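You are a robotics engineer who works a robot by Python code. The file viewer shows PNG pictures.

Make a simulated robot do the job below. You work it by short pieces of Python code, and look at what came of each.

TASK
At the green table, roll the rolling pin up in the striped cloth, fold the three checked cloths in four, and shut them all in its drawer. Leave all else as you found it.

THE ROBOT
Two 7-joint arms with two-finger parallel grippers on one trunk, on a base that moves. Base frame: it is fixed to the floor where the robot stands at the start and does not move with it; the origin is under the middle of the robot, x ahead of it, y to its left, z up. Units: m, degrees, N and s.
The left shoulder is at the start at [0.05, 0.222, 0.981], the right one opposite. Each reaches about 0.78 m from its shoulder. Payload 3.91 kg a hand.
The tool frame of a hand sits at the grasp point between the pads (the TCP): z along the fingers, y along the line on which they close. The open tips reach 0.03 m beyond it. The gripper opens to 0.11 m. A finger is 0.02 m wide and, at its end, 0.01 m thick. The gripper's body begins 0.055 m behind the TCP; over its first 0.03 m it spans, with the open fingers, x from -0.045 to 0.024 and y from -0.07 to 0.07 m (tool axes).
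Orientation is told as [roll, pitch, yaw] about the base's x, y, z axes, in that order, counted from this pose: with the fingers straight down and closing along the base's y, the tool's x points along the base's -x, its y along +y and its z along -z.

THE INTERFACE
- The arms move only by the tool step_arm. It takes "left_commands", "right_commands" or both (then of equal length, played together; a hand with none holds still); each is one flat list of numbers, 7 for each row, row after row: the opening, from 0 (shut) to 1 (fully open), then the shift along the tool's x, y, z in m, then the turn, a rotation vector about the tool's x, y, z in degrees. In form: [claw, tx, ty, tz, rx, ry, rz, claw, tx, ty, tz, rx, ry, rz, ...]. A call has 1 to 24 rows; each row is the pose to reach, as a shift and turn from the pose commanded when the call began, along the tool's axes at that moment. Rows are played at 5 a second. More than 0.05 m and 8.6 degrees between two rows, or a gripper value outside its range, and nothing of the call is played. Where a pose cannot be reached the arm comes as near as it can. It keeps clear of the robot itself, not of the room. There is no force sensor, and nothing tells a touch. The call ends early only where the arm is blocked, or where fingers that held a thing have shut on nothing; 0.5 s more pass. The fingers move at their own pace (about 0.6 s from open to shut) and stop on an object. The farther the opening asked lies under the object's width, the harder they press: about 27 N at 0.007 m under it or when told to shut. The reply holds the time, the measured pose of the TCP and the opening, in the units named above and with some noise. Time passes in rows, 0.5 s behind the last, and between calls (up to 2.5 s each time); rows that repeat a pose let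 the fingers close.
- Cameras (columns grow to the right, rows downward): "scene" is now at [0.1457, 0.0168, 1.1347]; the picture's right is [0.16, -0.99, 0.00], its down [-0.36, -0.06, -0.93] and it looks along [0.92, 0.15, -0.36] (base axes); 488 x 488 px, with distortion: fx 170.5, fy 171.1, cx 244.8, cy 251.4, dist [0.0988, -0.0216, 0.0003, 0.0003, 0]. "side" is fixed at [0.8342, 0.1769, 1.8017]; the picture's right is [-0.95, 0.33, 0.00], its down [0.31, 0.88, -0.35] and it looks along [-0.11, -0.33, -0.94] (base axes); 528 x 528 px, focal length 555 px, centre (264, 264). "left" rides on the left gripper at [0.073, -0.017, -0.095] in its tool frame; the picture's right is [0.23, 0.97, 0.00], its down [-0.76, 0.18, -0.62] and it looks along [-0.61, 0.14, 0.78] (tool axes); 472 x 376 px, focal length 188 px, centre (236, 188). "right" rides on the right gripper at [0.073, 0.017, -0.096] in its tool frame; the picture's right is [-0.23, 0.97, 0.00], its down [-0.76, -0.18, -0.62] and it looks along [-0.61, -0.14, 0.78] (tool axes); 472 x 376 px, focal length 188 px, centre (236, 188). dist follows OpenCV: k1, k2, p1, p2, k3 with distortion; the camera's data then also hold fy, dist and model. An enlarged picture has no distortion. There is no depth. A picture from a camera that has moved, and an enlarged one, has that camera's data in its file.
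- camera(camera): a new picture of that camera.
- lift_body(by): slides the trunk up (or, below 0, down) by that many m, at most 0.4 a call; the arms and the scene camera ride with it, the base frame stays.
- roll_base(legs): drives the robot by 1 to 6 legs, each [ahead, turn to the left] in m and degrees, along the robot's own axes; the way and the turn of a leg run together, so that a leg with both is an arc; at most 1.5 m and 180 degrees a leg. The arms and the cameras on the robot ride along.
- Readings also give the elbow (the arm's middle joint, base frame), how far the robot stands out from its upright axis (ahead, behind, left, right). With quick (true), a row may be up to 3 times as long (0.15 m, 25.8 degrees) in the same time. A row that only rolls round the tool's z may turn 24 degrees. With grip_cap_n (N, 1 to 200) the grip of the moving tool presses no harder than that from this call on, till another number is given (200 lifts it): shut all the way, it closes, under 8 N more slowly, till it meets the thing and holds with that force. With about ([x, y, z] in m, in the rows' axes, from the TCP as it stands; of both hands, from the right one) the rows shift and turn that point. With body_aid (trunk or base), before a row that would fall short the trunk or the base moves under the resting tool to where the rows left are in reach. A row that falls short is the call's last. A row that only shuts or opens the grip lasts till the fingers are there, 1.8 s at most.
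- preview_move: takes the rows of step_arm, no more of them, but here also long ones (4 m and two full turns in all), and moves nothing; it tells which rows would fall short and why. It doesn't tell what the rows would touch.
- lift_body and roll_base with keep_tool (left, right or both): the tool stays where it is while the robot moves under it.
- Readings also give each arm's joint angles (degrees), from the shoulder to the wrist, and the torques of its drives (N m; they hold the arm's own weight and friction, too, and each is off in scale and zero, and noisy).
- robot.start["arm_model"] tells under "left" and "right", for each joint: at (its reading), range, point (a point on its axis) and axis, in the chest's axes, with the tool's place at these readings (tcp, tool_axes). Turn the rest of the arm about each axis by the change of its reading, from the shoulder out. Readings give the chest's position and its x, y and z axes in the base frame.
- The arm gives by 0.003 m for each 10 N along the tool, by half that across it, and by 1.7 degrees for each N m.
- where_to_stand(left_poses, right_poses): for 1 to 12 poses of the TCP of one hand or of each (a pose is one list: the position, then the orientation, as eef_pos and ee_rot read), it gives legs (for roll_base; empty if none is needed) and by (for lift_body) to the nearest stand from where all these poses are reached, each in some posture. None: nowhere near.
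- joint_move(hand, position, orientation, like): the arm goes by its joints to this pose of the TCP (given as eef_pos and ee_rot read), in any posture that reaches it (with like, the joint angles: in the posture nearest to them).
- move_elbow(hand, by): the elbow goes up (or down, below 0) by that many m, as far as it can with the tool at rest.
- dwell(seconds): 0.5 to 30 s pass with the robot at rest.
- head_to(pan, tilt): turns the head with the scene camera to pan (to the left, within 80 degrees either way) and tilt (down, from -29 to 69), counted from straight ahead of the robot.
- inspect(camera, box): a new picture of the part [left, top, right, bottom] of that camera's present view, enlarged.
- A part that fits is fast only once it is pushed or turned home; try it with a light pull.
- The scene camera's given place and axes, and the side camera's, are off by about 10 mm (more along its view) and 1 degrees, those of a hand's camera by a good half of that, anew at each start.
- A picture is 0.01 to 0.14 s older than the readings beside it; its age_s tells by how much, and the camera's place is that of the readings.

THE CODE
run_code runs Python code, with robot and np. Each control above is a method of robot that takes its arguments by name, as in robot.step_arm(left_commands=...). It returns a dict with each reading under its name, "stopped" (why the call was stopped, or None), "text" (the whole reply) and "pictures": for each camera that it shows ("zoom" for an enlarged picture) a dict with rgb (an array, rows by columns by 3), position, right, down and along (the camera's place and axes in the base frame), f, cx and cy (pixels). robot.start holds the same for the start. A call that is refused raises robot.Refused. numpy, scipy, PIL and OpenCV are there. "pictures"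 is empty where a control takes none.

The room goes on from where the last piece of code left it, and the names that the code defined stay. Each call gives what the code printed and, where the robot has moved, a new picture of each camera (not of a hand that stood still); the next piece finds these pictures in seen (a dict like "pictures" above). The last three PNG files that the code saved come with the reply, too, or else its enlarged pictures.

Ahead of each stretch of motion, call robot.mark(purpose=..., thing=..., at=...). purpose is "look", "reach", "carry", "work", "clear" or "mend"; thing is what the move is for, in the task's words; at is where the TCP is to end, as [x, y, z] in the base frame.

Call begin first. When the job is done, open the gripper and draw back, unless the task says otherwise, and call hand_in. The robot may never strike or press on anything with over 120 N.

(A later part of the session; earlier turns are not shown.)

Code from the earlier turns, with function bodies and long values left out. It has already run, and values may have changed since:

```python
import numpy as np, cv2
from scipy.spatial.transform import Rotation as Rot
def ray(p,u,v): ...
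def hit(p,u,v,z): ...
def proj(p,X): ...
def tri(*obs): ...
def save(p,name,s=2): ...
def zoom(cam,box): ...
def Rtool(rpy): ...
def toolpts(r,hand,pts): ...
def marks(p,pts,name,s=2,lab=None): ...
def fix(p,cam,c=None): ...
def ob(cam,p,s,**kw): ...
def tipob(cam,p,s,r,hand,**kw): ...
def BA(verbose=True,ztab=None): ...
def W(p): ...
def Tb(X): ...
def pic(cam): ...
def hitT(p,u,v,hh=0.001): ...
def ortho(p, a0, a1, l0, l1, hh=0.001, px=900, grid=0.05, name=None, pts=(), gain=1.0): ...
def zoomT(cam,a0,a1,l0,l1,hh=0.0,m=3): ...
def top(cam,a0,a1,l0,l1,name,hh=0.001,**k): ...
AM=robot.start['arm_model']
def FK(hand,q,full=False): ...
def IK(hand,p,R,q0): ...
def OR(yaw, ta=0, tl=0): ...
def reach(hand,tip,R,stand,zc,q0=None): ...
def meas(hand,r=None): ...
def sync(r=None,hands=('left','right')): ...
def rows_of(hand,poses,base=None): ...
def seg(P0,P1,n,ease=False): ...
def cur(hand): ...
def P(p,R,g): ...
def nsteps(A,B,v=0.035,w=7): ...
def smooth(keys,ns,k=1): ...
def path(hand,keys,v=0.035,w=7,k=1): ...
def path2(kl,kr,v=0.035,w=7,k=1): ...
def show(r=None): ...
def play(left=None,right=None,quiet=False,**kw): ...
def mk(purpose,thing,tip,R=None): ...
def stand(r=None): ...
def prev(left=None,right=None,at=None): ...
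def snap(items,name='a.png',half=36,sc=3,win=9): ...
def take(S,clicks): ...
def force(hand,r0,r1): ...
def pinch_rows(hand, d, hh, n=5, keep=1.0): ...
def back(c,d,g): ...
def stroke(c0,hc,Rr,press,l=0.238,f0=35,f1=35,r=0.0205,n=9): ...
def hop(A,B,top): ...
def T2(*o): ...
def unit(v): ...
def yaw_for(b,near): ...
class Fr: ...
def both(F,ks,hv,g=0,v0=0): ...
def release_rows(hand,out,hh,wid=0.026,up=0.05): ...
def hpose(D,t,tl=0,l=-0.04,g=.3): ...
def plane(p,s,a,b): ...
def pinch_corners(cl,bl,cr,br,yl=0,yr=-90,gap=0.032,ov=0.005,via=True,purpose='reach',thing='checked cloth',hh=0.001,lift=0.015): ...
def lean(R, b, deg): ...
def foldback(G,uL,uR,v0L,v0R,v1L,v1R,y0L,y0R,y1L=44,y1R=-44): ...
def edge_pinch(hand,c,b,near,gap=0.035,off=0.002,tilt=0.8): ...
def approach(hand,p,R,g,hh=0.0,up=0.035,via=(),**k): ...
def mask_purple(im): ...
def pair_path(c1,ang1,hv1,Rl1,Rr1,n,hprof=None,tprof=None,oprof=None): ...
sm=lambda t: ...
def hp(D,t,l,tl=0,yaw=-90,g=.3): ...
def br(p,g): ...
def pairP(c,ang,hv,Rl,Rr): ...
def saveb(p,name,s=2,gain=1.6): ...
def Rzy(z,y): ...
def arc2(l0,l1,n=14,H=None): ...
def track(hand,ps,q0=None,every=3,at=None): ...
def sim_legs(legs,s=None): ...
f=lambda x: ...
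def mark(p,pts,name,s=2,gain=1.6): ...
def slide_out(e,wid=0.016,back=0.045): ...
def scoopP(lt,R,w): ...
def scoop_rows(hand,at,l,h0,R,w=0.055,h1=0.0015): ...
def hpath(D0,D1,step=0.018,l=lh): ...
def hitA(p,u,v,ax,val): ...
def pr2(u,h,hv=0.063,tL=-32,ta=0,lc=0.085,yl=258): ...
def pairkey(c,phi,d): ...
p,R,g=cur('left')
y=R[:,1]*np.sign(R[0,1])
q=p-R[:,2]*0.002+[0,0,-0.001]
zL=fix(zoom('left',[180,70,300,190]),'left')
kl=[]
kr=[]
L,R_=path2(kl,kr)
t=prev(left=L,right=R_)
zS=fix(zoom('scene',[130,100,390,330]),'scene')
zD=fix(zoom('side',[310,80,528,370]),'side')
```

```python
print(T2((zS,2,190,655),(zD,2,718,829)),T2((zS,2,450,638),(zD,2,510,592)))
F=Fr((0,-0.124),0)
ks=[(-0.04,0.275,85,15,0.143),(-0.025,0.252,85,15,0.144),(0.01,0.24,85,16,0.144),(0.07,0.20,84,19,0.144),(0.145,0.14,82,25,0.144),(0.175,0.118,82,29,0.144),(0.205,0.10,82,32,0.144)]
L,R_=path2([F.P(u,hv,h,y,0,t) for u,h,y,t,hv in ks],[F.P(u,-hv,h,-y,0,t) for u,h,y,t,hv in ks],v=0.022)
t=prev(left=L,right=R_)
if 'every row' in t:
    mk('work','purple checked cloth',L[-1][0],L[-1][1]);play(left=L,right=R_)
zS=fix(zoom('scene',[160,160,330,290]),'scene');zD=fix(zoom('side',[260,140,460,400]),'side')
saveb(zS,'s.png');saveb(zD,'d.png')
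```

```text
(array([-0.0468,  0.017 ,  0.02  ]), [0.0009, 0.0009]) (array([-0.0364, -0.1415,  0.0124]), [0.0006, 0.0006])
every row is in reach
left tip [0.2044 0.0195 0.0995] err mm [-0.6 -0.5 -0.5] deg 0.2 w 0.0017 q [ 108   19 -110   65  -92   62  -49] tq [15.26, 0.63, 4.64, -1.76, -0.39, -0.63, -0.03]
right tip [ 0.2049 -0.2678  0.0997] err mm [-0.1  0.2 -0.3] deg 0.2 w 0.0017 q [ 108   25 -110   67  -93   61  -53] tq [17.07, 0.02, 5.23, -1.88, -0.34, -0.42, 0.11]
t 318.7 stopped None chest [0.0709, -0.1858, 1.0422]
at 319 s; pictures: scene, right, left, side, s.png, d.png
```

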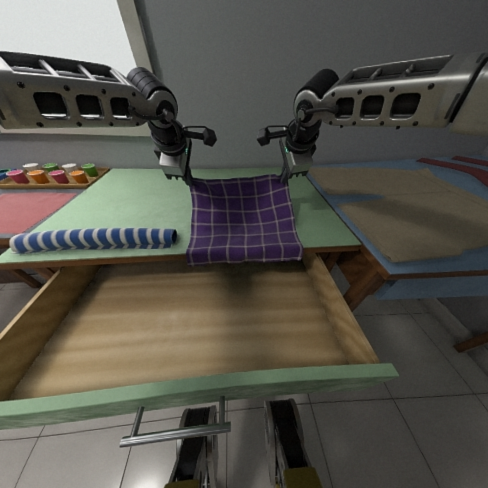

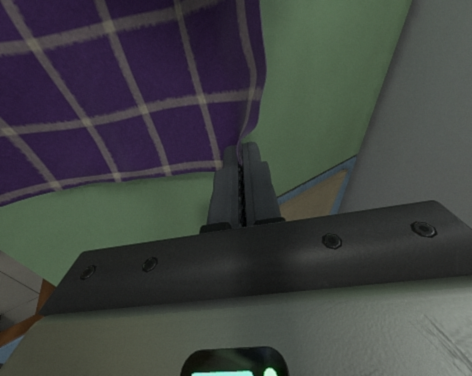

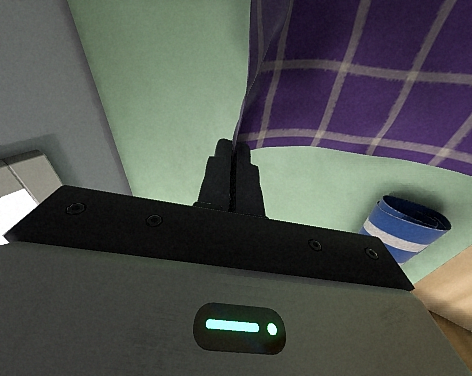

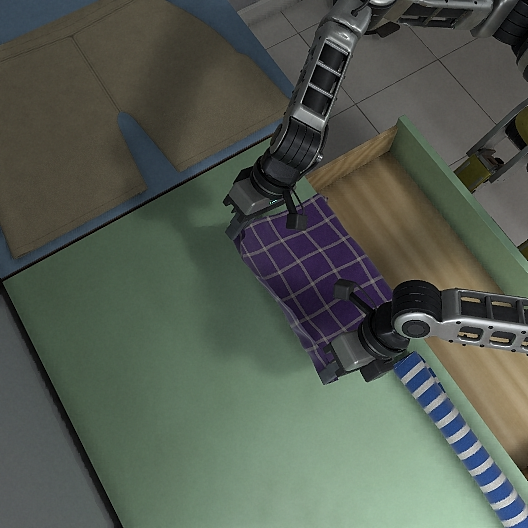

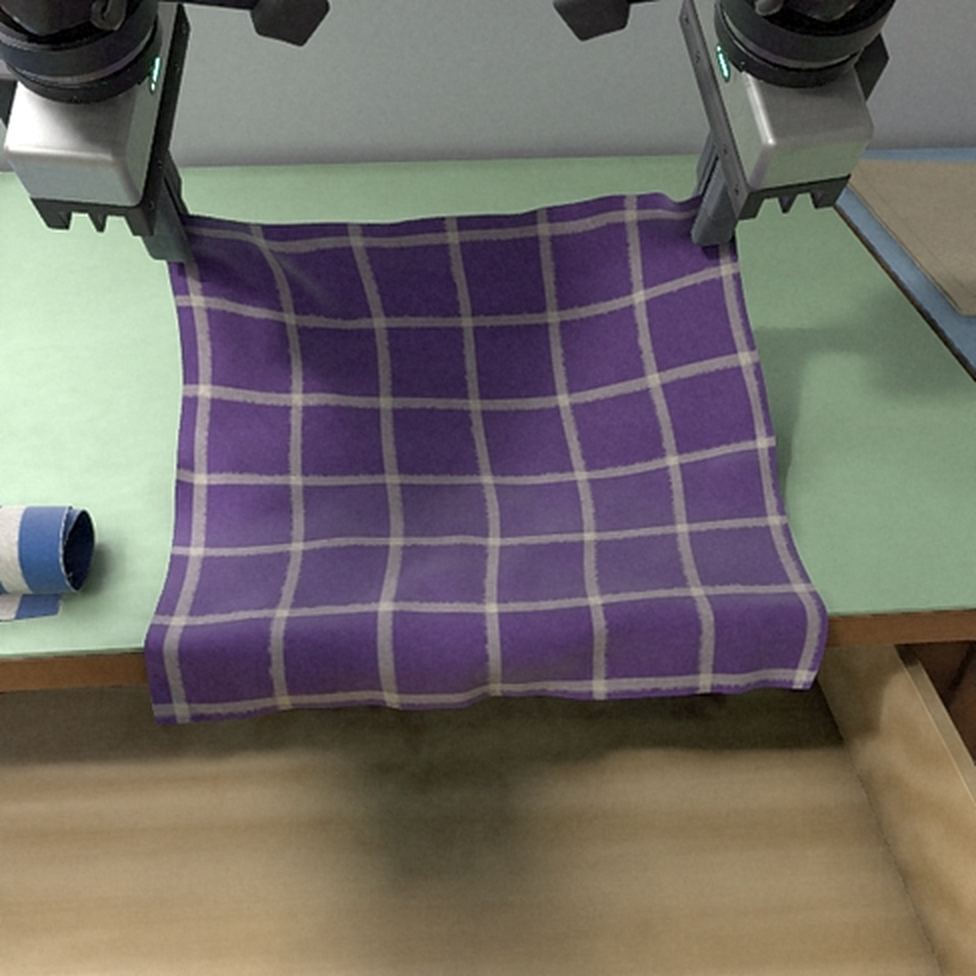

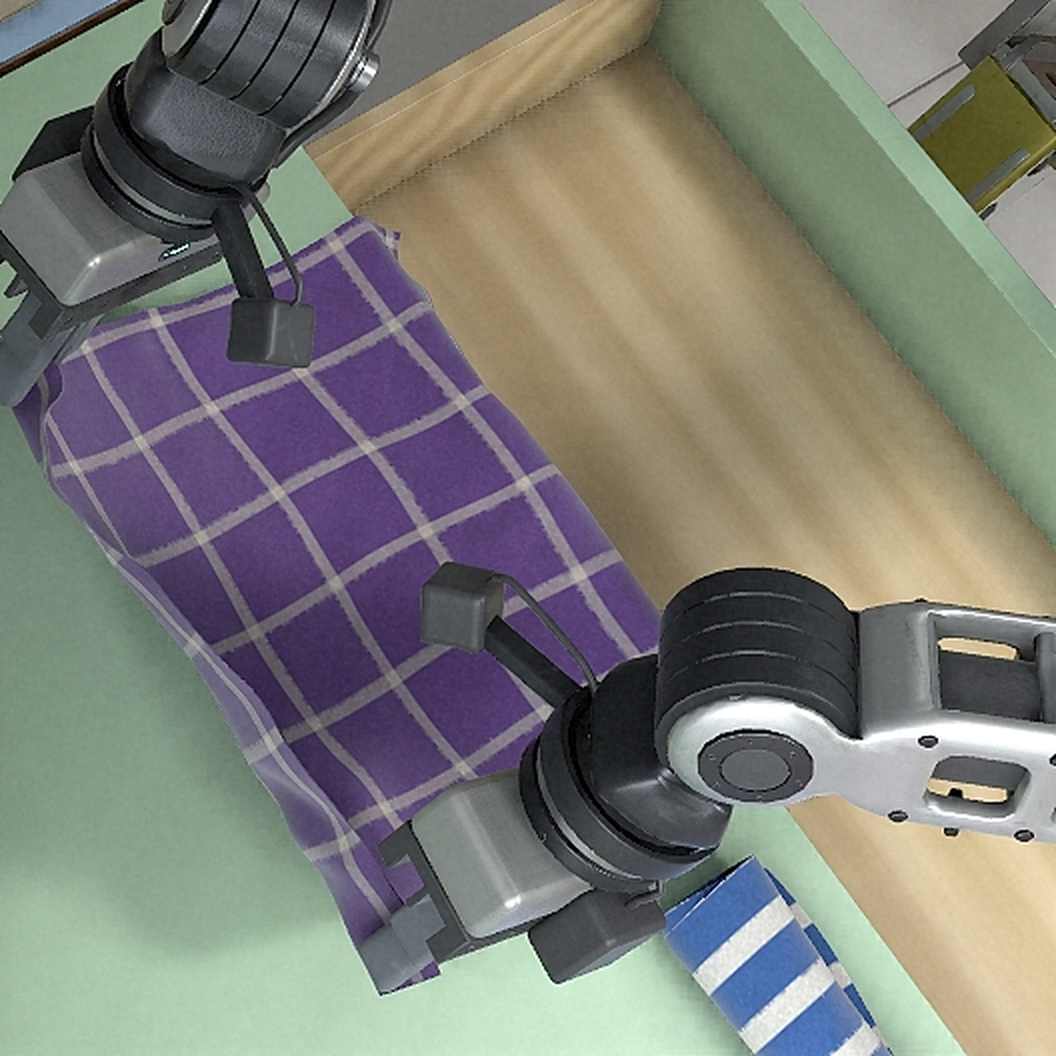

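```python
for uv in[(174,620),(283,613),(386,608),(492,607),(594,600),(700,592),(803,587),(151,621),(816,587)]:print(uv,hitT(zS,uv[0]/2,uv[1]/2,0.002))
for s,d in [((700,592),(394,325)),((492,607),(525,482)),((386,608),(579,574)),((810,688),(400,233)),((490,540),(425,533))]:print(T2((zS,2,*s),(zD,2,*d)))
```

```text
(174, 620) [0.0146 0.0103 0.002 ]
(283, 613) [ 0.0158 -0.0396  0.002 ]
(386, 608) [ 0.0159 -0.0875  0.002 ]
(492, 607) [ 0.0132 -0.1371  0.002 ]
(594, 600) [ 0.0147 -0.1856  0.002 ]
(700, 592) [ 0.0168 -0.2368  0.002 ]
(803, 587) [ 0.0169 -0.2869  0.002 ]
(151, 621) [0.0146 0.0208 0.002 ]
(816, 587) [ 0.0164 -0.2931  0.002 ]
(array([ 0.0158, -0.2356,  0.0026]), [0.001, 0.001])
(array([ 0.0099, -0.1364,  0.0049]), [0.0005, 0.0005])
(array([ 0.0144, -0.0871,  0.0033]), [0.0006, 0.0006])
(array([-0.0244, -0.2834, -0.0246]), [0.0004, 0.0004])
(array([ 0.0627, -0.1401,  0.0022]), [0.0003, 0.0003])
at 319 s; pictures: none, as the robot has not moved
```

```python
ks=[(0.212,0.098,33,0),(0.219,0.095,33,0),(0.205,0.104,32,0),(0.178,0.112,31,.1),(0.145,0.114,31,.3),(0.115,0.10,33,.5),(0.088,0.076,36,.7),(0.062,0.053,39,.9),(0.04,0.035,42,1),(0.022,0.021,44,1),(0.015,0.016,44,1),(0.009,0.0135,44,1)]
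L=[P((u,0.02-0.011*s,h),OR(82,t),0) for u,h,t,s in ks];R_=[P((u,-0.268-0.012*s,h),OR(-82,t),0) for u,h,t,s in ks]
t=prev(left=L,right=R_)
if 'every row' in t:
    mk('work','purple checked cloth',L[-1][0],L[-1][1]);play(left=L,right=R_)
zD=fix(zoom('side',[260,170,460,390]),'side');saveb(zD,'d.png')
zL=fix(zoom('left',[150,20,330,200]),'left');saveb(zL,'l.png',2,1.6)
zR=fix(zoom('right',[150,20,330,200]),'right');saveb(zR,'r.png',2,1.8)
```

```text
every row is in reach
left tip [0.0083 0.0091 0.0133] err mm [-0.7  0.1 -0.2] deg 0.4 w 0.0017 q [ 111   32 -123  127 -136   70   12] tq [10.41, -0.13, 4.56, -0.69, -0.51, 0.19, -0.11]
right tip [ 0.009  -0.28    0.0136] err mm [0.  0.  0.1] deg 0.1 w 0.0017 q [ 107   50 -121  131 -141   67   -1] tq [10.47, -1.48, 4.91, -0.68, -0.62, 0.17, 0.13]
t 322.8 stopped None chest [0.071, -0.1858, 1.0417]
at 323 s; pictures: scene, right, left, side, d.png, l.png, r.png
```

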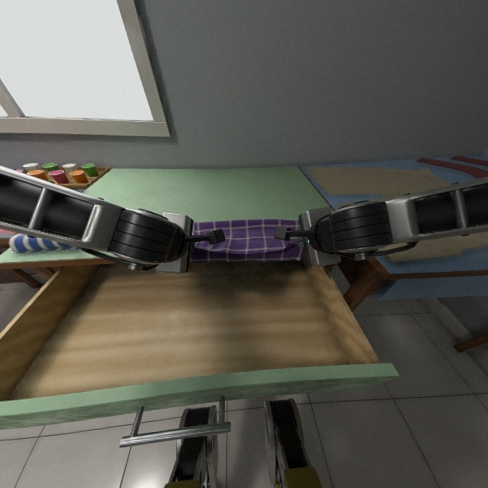

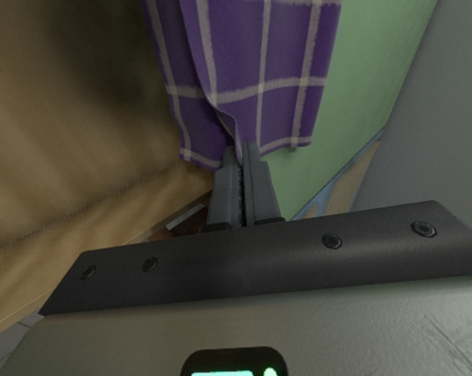

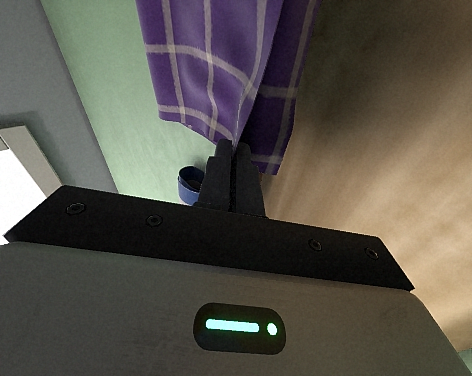

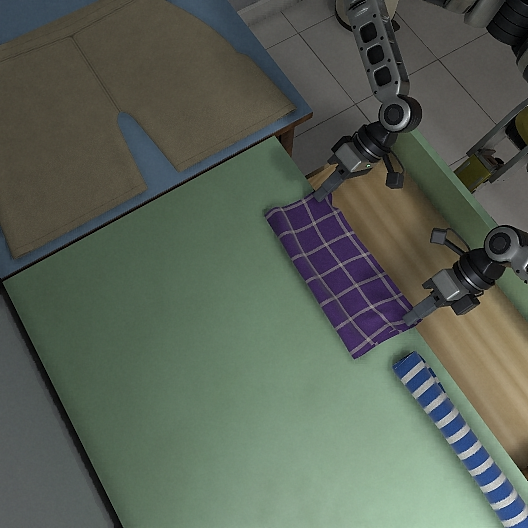

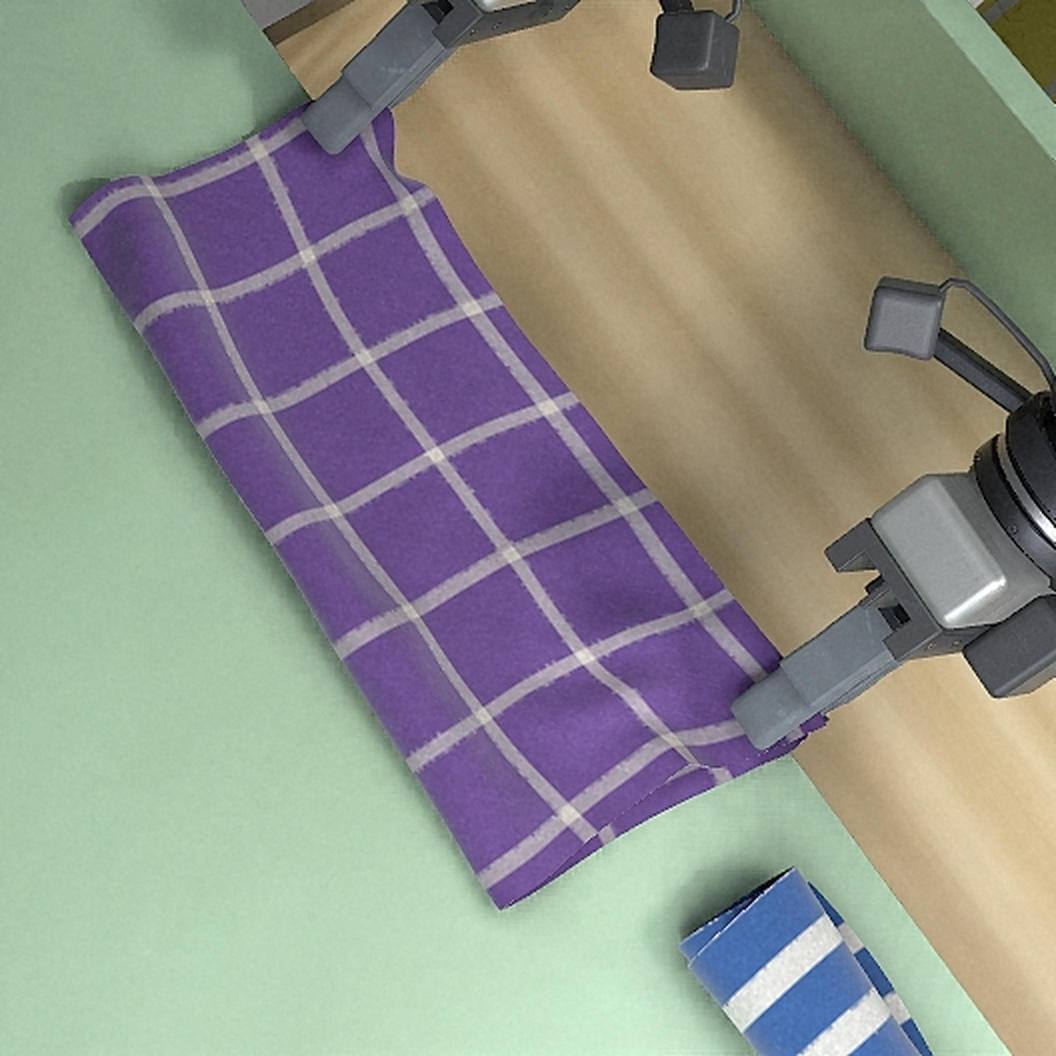

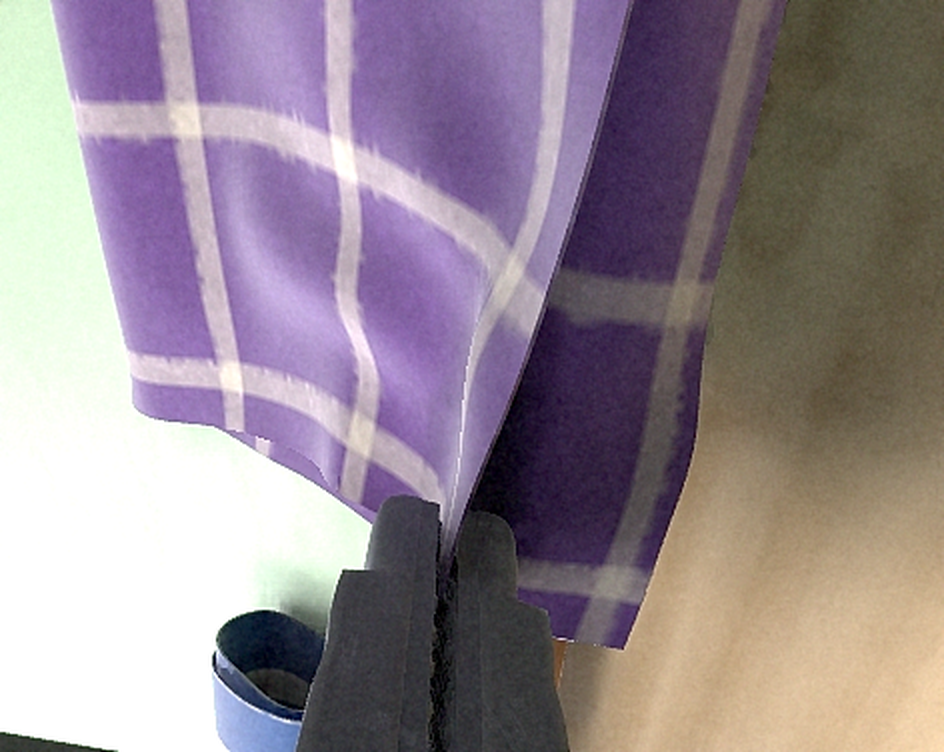

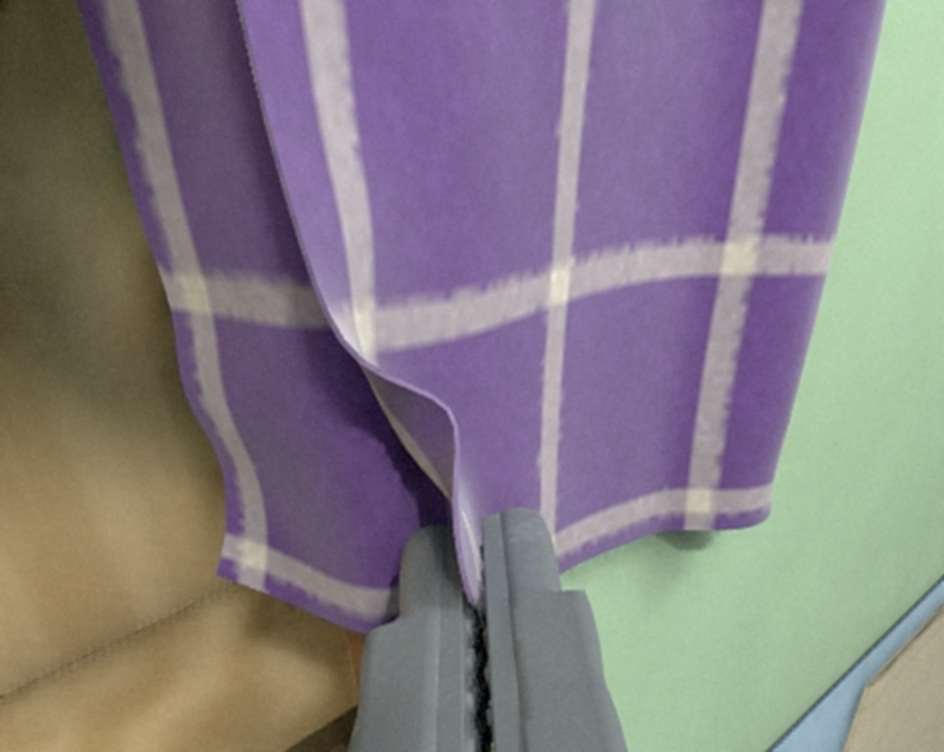

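```python
for n,uv,h in[('top2 L',(678,742),0.006),('top3 L',(570,815),0.004),('bot2 L',(722,778),0.001),('bot3 L',(607,838),0.001),('top2 mid',(511,553),0.004),('top2',(437,455),0.004),('top2 R',(258,150),0.004),('top3 R',(155,190),0.006),('fold L',(502,909),0.005),('fold R',(70,222),0.008),('fold mid',(300,590),0.008)]:print(n,hitT(zD,uv[0]/2,uv[1]/2,h))
print(T2((zL,2,625,648),(zD,2,827,722)))
print([hitT(zR,220/2,575/2,h) for h in(-0.01,-0.015,-0.02)])
```

```text
top2 L [ 0.0346 -0.0016  0.006 ]
top3 L [ 0.0848 -0.0006  0.004 ]
bot2 L [0.0271 0.018  0.001 ]
bot3 L [0.0773 0.0136 0.001 ]
top2 mid [ 0.0444 -0.096   0.004 ]
top2 [ 0.0458 -0.1442  0.004 ]
top2 R [ 0.0327 -0.2914  0.004 ]
top3 R [ 0.0786 -0.2976  0.006 ]
fold L [0.1269 0.0148 0.005 ]
fold R [ 0.1159 -0.3029  0.008 ]
fold mid [ 0.1229 -0.1258  0.008 ]
(array([-0.0234,  0.0216, -0.0074]), [0.0005, 0.0005])
[array([-0.0278, -0.2719, -0.01  ]), array([-0.0257, -0.2746, -0.015 ]), array([-0.0236, -0.2773, -0.02  ])]
at 323 s; pictures: none, as the robot has not moved
```

```python
Lr=slide_out(cur('left'),back=0.046)[1:];Rr=slide_out(cur('right'),back=0.046)[1:]
Lr+=seg(Lr[-1],P(Lr[-1][0]+[0.01,0.01,0.03],OR(90,34),0.22),2);Rr+=seg(Rr[-1],P(Rr[-1][0]+[-0.005,0.035,0.01],OR(-86,44),0.25),2)
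t=prev(left=Lr,right=Rr)
if 'every row' in t:
    mk('clear','purple checked cloth',Lr[-1][0],Lr[-1][1]);play(left=Lr,right=Rr)
zS=fix(zoom('scene',[165,190,325,290]),'scene');saveb(zS,'s.png')
zD=fix(zoom('side',[250,170,450,390]),'side');saveb(zD,'d.png')
zL=fix(zoom('left',[150,20,330,200]),'left');saveb(zL,'l.png',2,1.5)
```

```text
every row is in reach
left tip [-0.0084  0.0176  0.0816] err mm [-0.5 -0.5  0.2] deg 0.3 w 0.0238 q [ 121   37 -115  125 -108   70    2] tq [10.15, -0.93, 4.65, -1.73, -0.57, 0.02, -0.08]
right tip [-0.0236 -0.2442  0.0616] err mm [-0.6 -0.2  0.2] deg 0.2 w 0.0279 q [ 113   44 -115  137 -131   76    7] tq [10.49, -0.88, 4.86, -1.08, -0.6, 0.06, 0.04]
t 324.7 stopped None chest [0.071, -0.186, 1.0423]
at 325 s; pictures: scene, right, left, side, s.png, d.png, l.png
```

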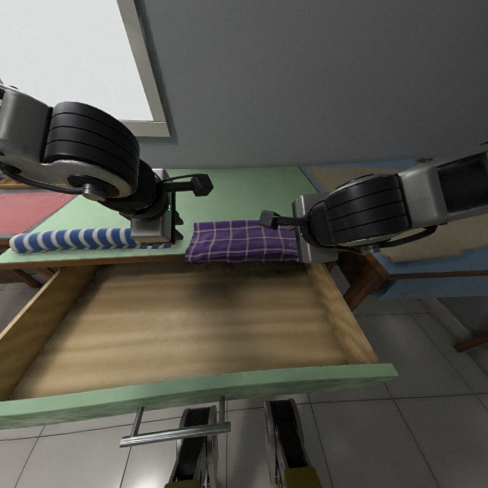

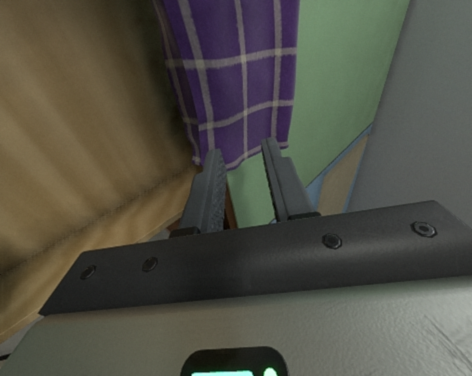

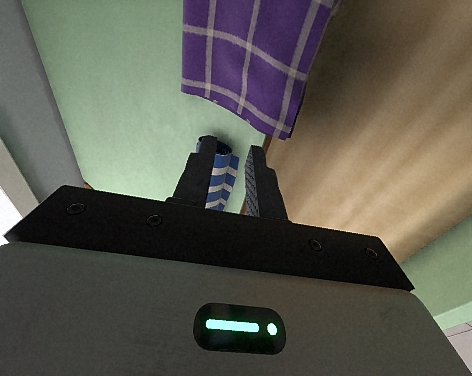

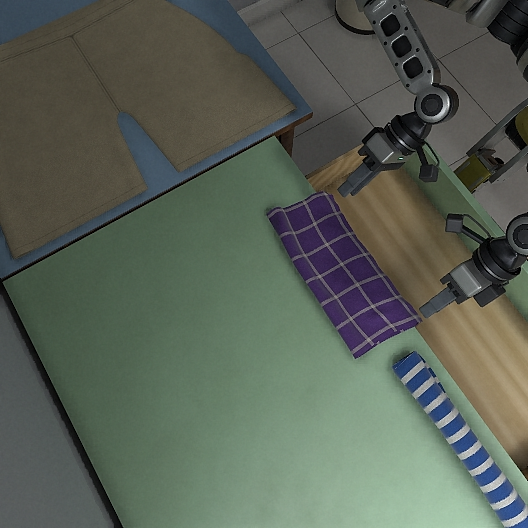

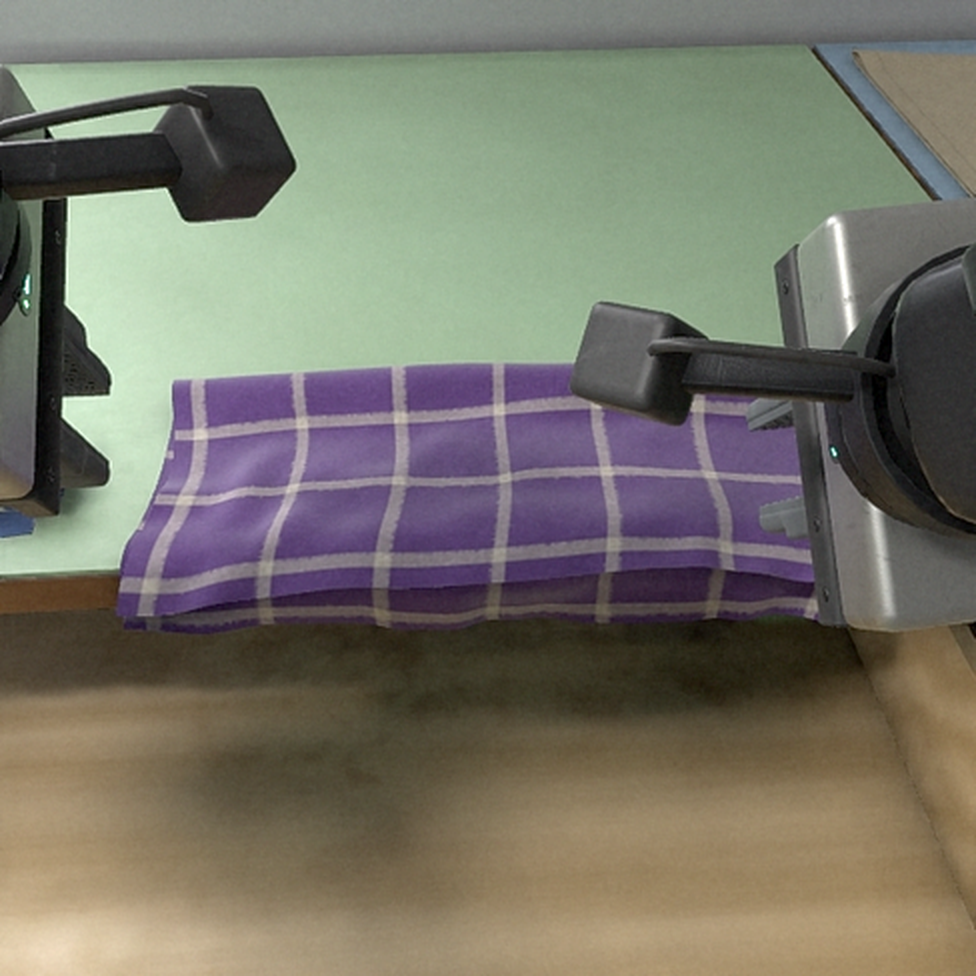

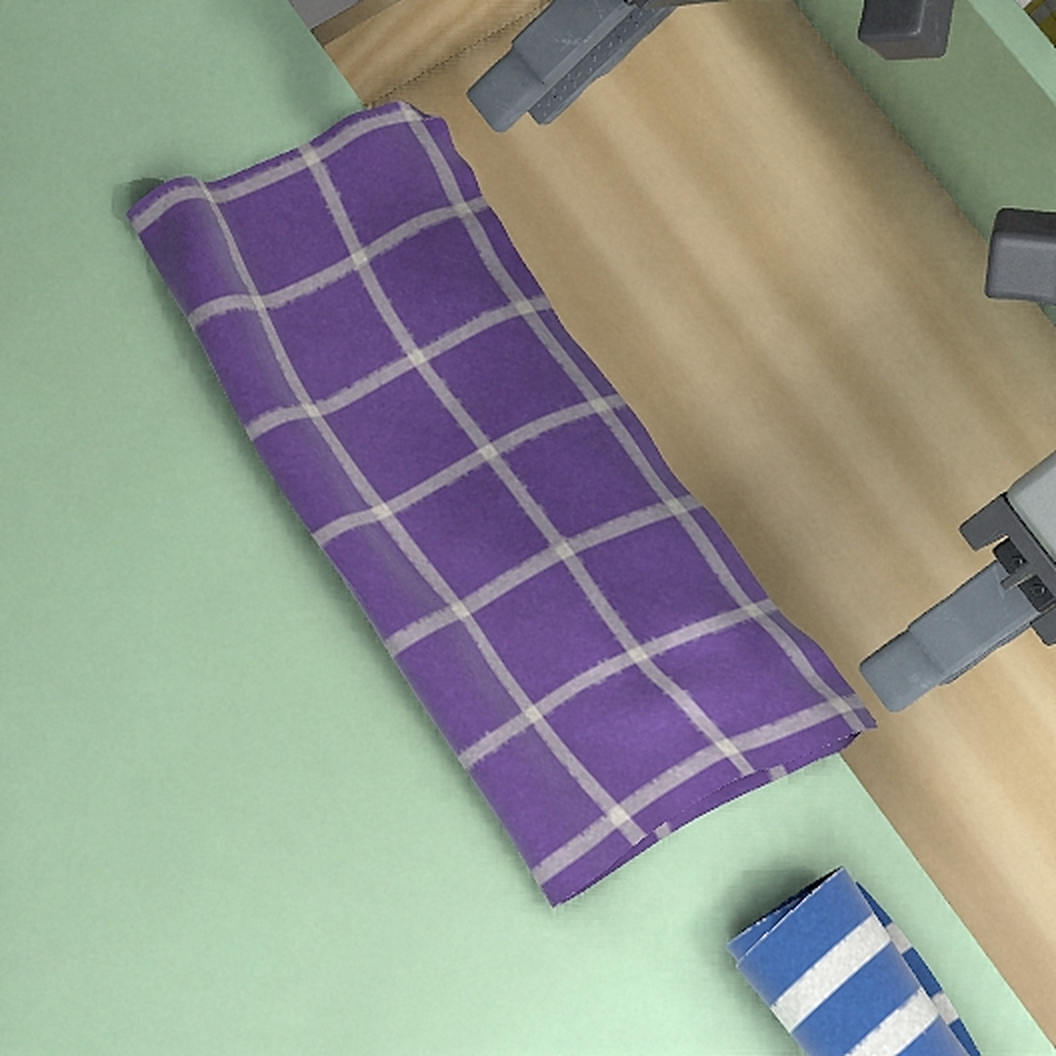

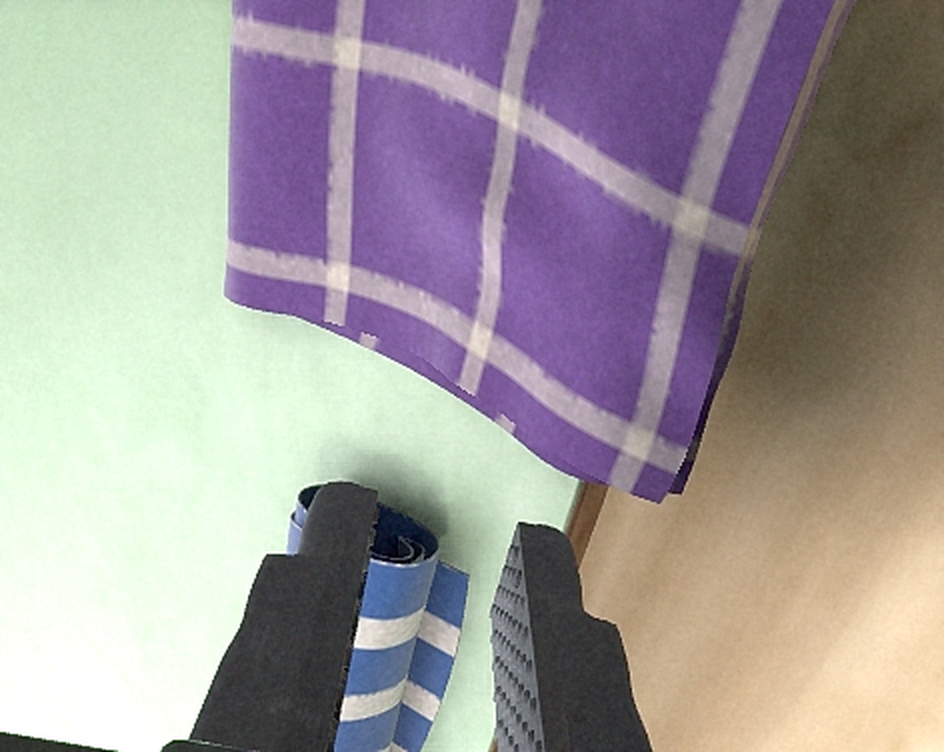

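```python
ps=pic('scene');saveb(ps,'s.png',2,1.2)
pd=pic('side');saveb(pd,'d.png',2,1.2)
z=top('side',-0.35,0.65,-0.55,0.55,'t.png')
```

```text
at 325 s; pictures: s.png, d.png, t.png
```

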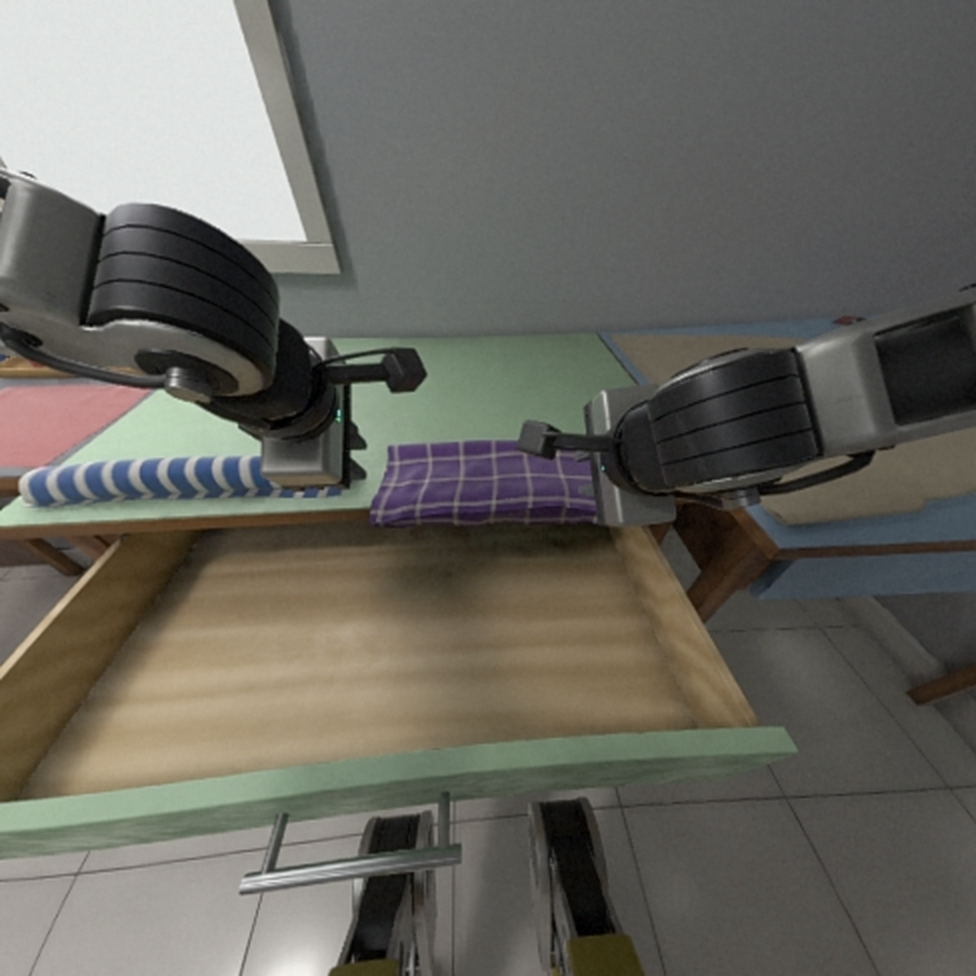

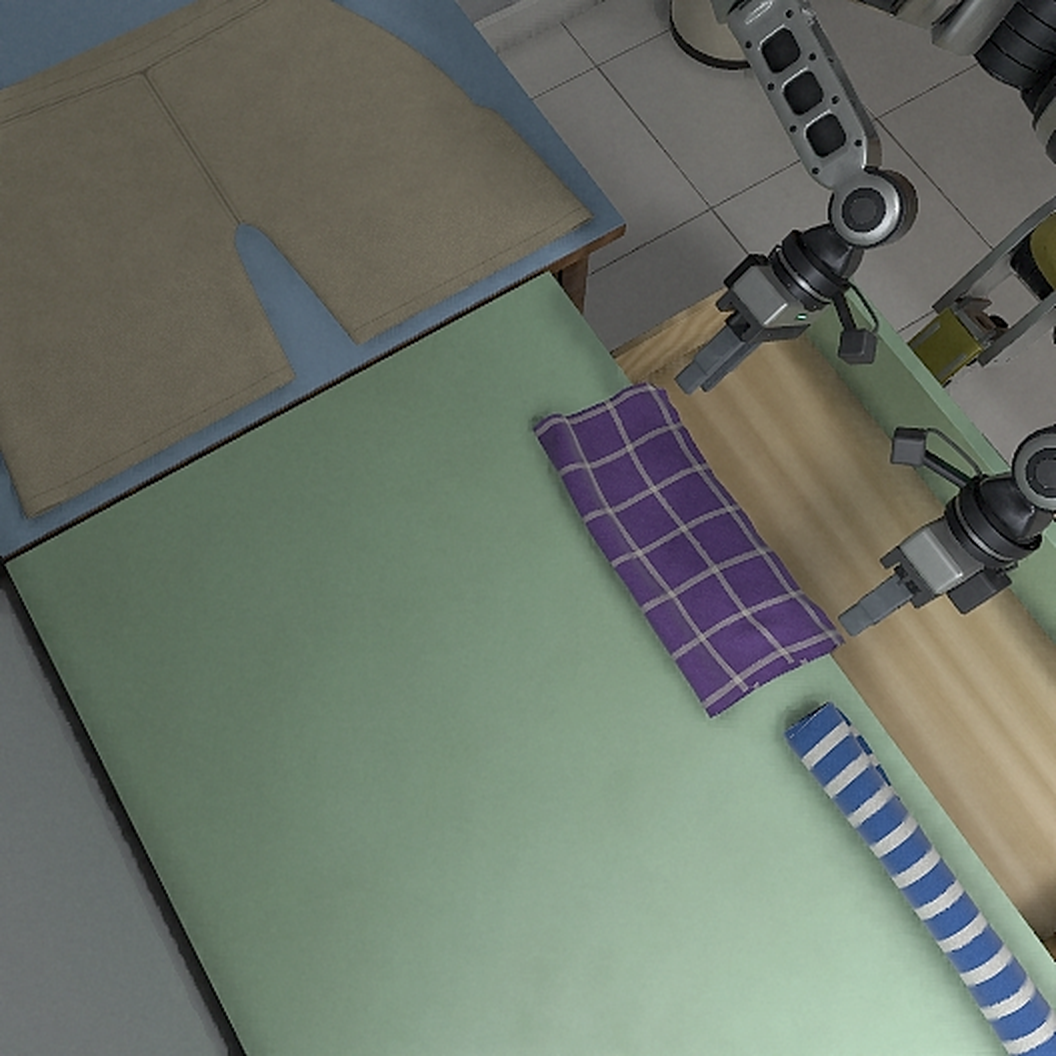

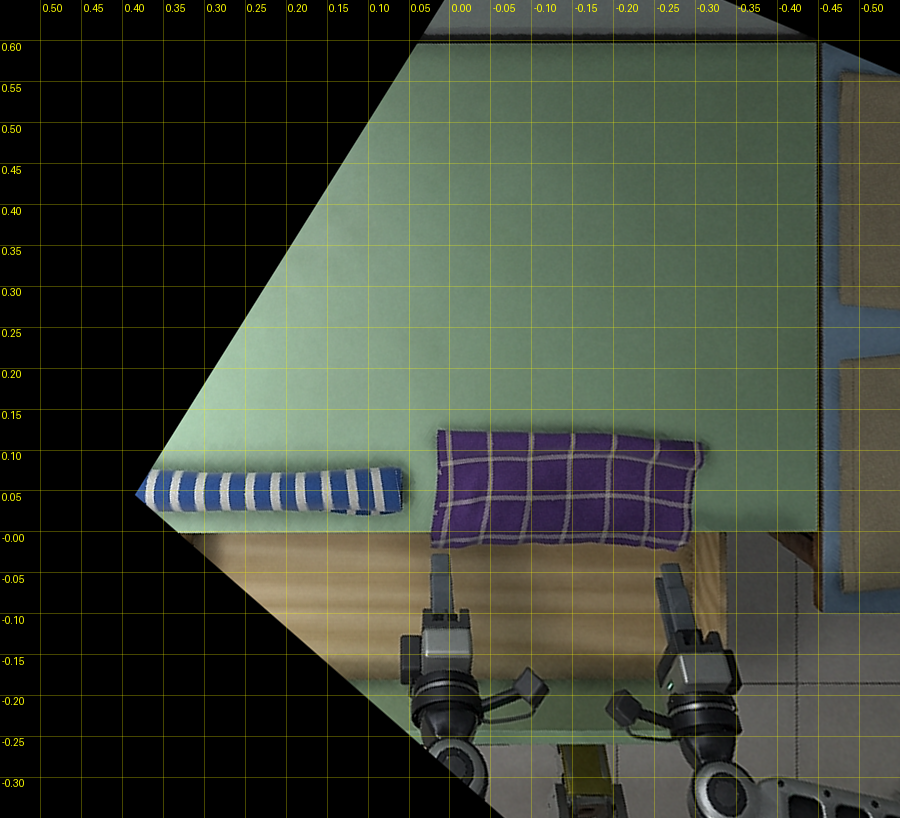

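```python
z=top('side',-0.08,0.18,-0.36,0.08,'t.png',grid=0.02,gain=1.4)
pl=pic('left');saveb(pl,'l.png',2,1.3)
pr=pic('right');saveb(pr,'r.png',2,1.3)
print(AM['left']['range'],AM['right']['range'])
```

```text
[[-66.0, 170.0], [-23.0, 147.0], [-147.0, 147.0], [2.0, 144.0], [-164.0, 164.0], [-115.0, 115.0], [-172.0, 172.0]] [[-66.0, 170.0], [-23.0, 147.0], [-147.0, 147.0], [2.0, 144.0], [-164.0, 164.0], [-115.0, 115.0], [-172.0, 172.0]]
at 325 s; pictures: t.png, l.png, r.png
```

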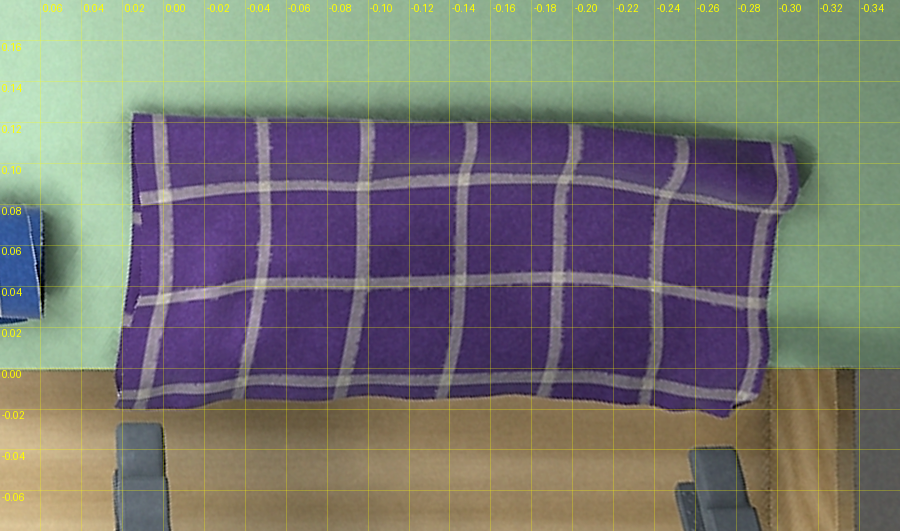

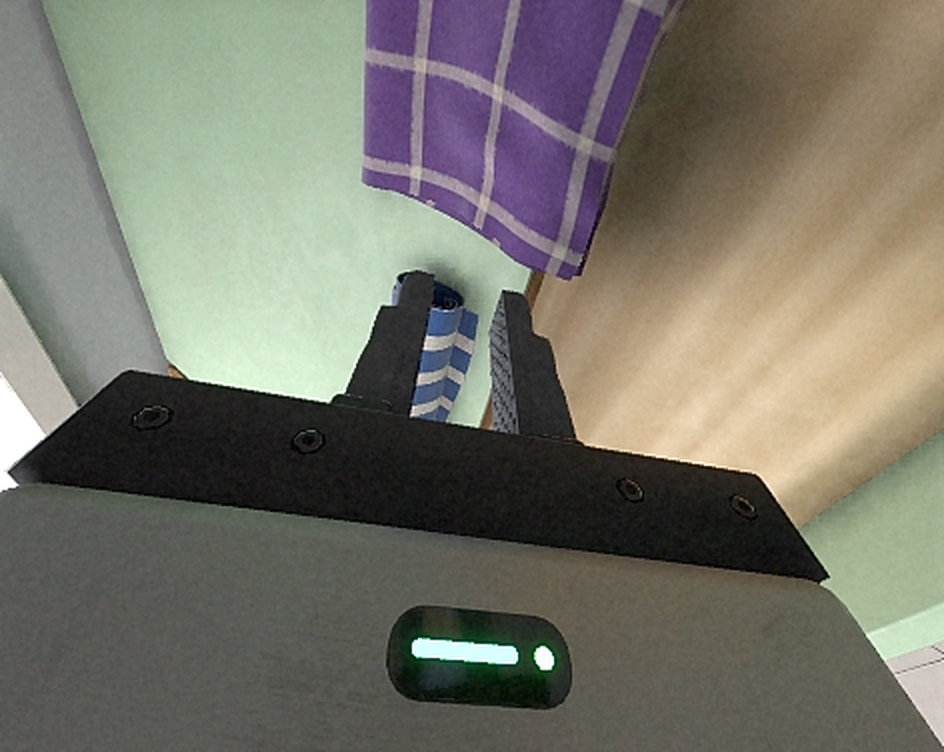

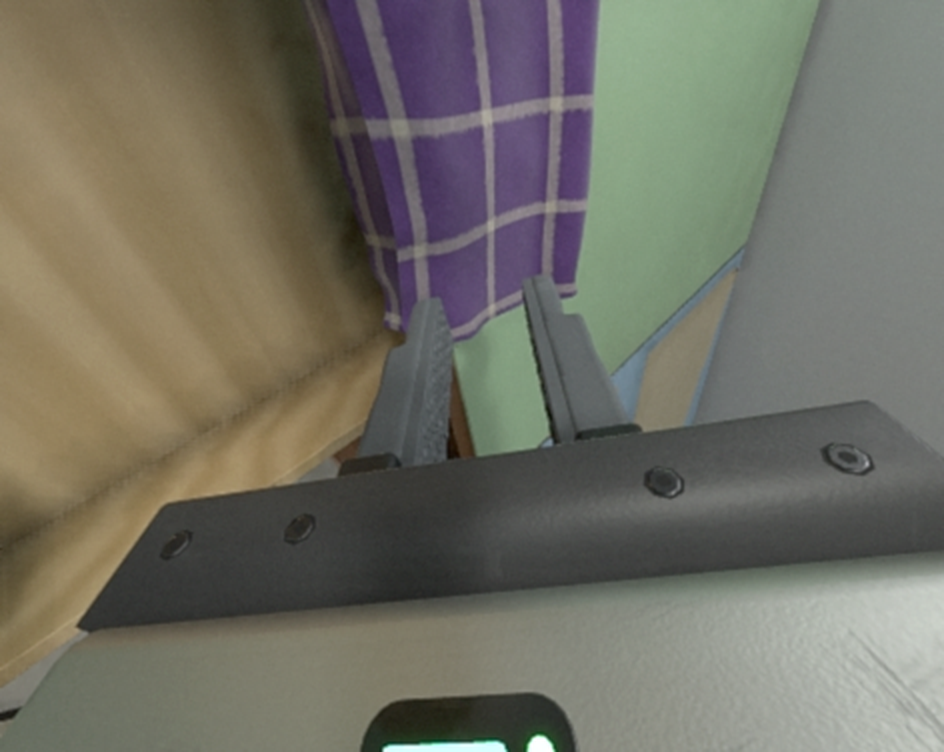

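```python
def Rn(roll,ta,tl):
    # near hand: fingers leaned ahead by ta, to the left by tl, rolled about z by roll from 'y up-ahead'
    z=unit([np.sin(np.radians(ta))*np.cos(np.radians(tl)),np.sin(np.radians(tl)),-np.cos(np.radians(ta))*np.cos(np.radians(tl))])
    y=np.array([np.cos(np.radians(ta)),0,np.sin(np.radians(ta))])
    return Rzy(z,y)@Rot.from_euler('z',roll,degrees=True).as_matrix()
KS=np.array([(-1,0.004),(-0.92,0.022),(-0.72,0.055),(-0.45,0.09),(-0.15,0.115),(0.1,0.118),(0.35,0.099),(0.56,0.072),(0.73,0.048),(0.87,0.028),(0.96,0.017),(1,0.013)])
def arcpts(n):
    d=np.r_[0,np.cumsum(np.hypot(np.diff(KS[:,0])*0.144,np.diff(KS[:,1])))];t=np.linspace(0,1,n+1)[1:];s=(0.6*t+0.4*(1-np.cos(np.pi*t))/2)*d[-1]
    return [(float((np.interp(x,d,KS[:,0])+1)/2),float(np.interp(x,d,KS[:,1])),tt) for x,tt in zip(s,t)]
def fold2(pf0,pf1,pn0,pn1,n=22,roll1=158,tn=(45,52,48),tln=(12,0),tf=(12,-18),yf=(135,222),roll0=0):
    L=[];R_=[]
    for u,h,t in arcpts(n):
        pf=np.array(pf0)*(1-u)+np.array(pf1)*u;pn=np.array(pn0)*(1-u)+np.array(pn1)*u
        L.append(P((pf[0],pf[1],h),OR(yf[0]+(yf[1]-yf[0])*t,tf[0]*t,tf[1]*t),0))
        R_.append(P((pn[0],pn[1],h+0.001),Rn(roll0+(roll1-roll0)*t,np.interp(t,[0,.5,1],tn),tln[0]+(tln[1]-tln[0])*t),0))
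    return L,R_
pp,Rp,gp,b=edge_pinch('left',(0.125,0.015),(-1,-1),135);print(pp,gp,b)
Ls=path('left',[P((0.05,0.015,0.08),OR(110,18),gp),P(pp+[0,0,0.035],Rp,gp),P(pp,Rp,gp)])
R0=Rn(0,45,12)
Rs=path('right',[scoopP((-0.06,-0.06,0.0),R0,0.065),scoopP((-0.045,0.008,-0.026),R0,0.065),scoopP((-0.008,0.008,-0.028),R0,0.065),scoopP((-0.008,0.008,0.005),R0,0.003)])
L,R_=fold2((0.107,-0.003),(0.10,-0.288),(-0.007,0.008),(-0.010,-0.279))
s=stand();print(s)
for dz in(0,0.07):
    at=(s[0],s[1],s[2],s[3]+dz);print('dz',dz)
    track('left',Ls+L,every=5,at=at);track('right',Rs+R_,every=4,at=at)
```

```text
[0.114 0.004 0.   ] 0.31818181818181823 [-0.7071 -0.7071  0.    ]
(np.float64(-0.46557090619831165), np.float64(-0.09985234750211382), np.float64(-0.3117624706519375), 1.0423)
dz 0
0 [ 120.   36. -114.  119. -102.   70.    0.] 0.0 elbow [-0.191  0.281  0.342] wrist [-0.103  0.015  0.272]
5 [ 110.   25. -110.   82.  -80.   76.   -5.] 0.0 elbow [-0.149  0.227  0.312] wrist [0.035 0.008 0.278]
10 [ 100.   13. -109.   57.  -72.   81.    0.] 0.0 elbow [-0.123  0.168  0.269] wrist [ 0.105 -0.006  0.233]
15 [ 105.    9. -107.   56.  -68.   81.   23.] 0.0 elbow [-0.126  0.148  0.296] wrist [ 0.093 -0.04   0.288]
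20 [ 108.   -3. -105.   45.  -64.   82.   45.] 0.0 elbow [-0.132  0.087  0.312] wrist [ 0.081 -0.108  0.333]
25 [ 103.  -15. -106.   35.  -65.   73.   66.] 0.0 elbow [-0.137  0.027  0.281] wrist [ 0.068 -0.176  0.284]
30 [ 90. -22. -90.  27. -87.  69.  87.] 0.5 elbow [-0.147 -0.009  0.225] wrist [ 0.057 -0.214  0.225]
31 [ 89. -22. -90.  28. -88.  67.  92.] 2.4 elbow [-0.147 -0.009  0.22 ] wrist [ 0.053 -0.218  0.217]
0 [ 110.   39. -113.  135. -132.   77.   11.] 0.0 elbow [-0.187 -0.496  0.302] wrist [-0.178 -0.221  0.213]
4 [ 101.   18. -109.  126. -137.   78.   24.] 0.0 elbow [-0.133 -0.397  0.275] wrist [-0.187 -0.129  0.183]
8 [  95.    1. -108.  107. -139.   76.   25.] 0.0 elbow [-0.119 -0.312  0.244] wrist [-0.171 -0.044  0.151]
12 [  95.    2. -106.  106. -138.   77.   28.] 0.0 elbow [-0.119 -0.316  0.245] wrist [-0.161 -0.042  0.165]
16 [  93.    9.  -97.  114. -139.   86.   50.] 0.0 elbow [-0.12  -0.353  0.239] wrist [-0.169 -0.07   0.203]
20 [  91.   20.  -87.  123. -138.   94.   71.] 0.0 elbow [-0.131 -0.406  0.232] wrist [-0.177 -0.121  0.243]
24 [  84.   34.  -80.  133. -140.   96.   92.] 0.0 elbow [-0.161 -0.474  0.203] wrist [-0.18  -0.189  0.245]
28 [  72.   46.  -77.  136. -148.   92.  114.] 0.0 elbow [-0.206 -0.523  0.16 ] wrist [-0.177 -0.239  0.202]
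32 [  60.   53.  -73.  137. -154.   87.  138.] 0.0 elbow [-0.247 -0.55   0.134] wrist [-0.174 -0.272  0.167]
33 [  58.   54.  -71.  136. -155.   86.  144.] 0.0 elbow [-0.255 -0.554  0.13 ] wrist [-0.174 -0.279  0.161]
dz 0.07
0 [ 111.   34. -119.  120. -115.   66.    8.] 0.0 elbow [-0.172  0.274  0.379] wrist [-0.103  0.015  0.272]
5 [ 102.   24. -111.   83.  -86.   70.   -2.] 0.0 elbow [-0.14   0.227  0.346] wrist [0.035 0.008 0.278]
10 [  92.   12. -109.   55.  -77.   75.    0.] 0.0 elbow [-0.119  0.164  0.299] wrist [ 0.105 -0.006  0.233]
15 [  98.   10. -107.   57.  -74.   75.   24.] 0.0 elbow [-0.119  0.152  0.328] wrist [ 0.093 -0.04   0.288]
20 [ 101.   -1. -105.   50.  -71.   75.   47.] 0.0 elbow [-0.122  0.098  0.346] wrist [ 0.081 -0.108  0.333]
25 [  95.  -14. -106.   37.  -71.   68.   68.] 0.0 elbow [-0.131  0.031  0.312] wrist [ 0.068 -0.176  0.284]
30 [ 82. -22. -90.  26. -93.  63.  86.] 3.2 elbow [-0.149 -0.009  0.255] wrist [ 0.054 -0.212  0.225]
31 [ 81. -22. -90.  27. -95.  61.  91.] 5.8 elbow [-0.15  -0.009  0.25 ] wrist [ 0.05  -0.215  0.217]
0 [ 100.   36. -119.  133. -146.   76.   17.] 0.0 elbow [-0.17  -0.486  0.326] wrist [-0.178 -0.221  0.213]
4 [  90.   17. -114.  122. -150.   78.   26.] 0.0 elbow [-0.127 -0.392  0.287] wrist [-0.187 -0.129  0.183]
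8 [  84.    1. -112.  102. -150.   75.   25.] 0.0 elbow [-0.122 -0.309  0.254] wrist [-0.171 -0.044  0.151]
12 [  84.    2. -109.  102. -149.   76.   29.] 0.0 elbow [-0.121 -0.313  0.255] wrist [-0.161 -0.042  0.165]
16 [  81.    9. -100.  111. -152.   86.   50.] 0.0 elbow [-0.124 -0.353  0.243] wrist [-0.169 -0.07   0.203]
20 [  77.   20.  -90.  122. -153.   94.   70.] 0.0 elbow [-0.138 -0.407  0.232] wrist [-0.177 -0.121  0.243]
24 [  69.   34.  -81.  132. -157.   94.   89.] 0.0 elbow [-0.176 -0.475  0.207] wrist [-0.18  -0.189  0.245]
28 [  59.   46.  -80.  133. -163.   86.  114.] 0.0 elbow [-0.226 -0.523  0.184] wrist [-0.177 -0.239  0.202]
32 [  88.   49. -119.  131. -163.   73.  165.] 0.0 elbow [-0.21  -0.536  0.278] wrist [-0.174 -0.272  0.167]
33 [  87.   50. -119.  131. -163.   72.  171.] 1.5 elbow [-0.215 -0.541  0.275] wrist [-0.172 -0.279  0.163]
at 325 s; pictures: none, as the robot has not moved
```

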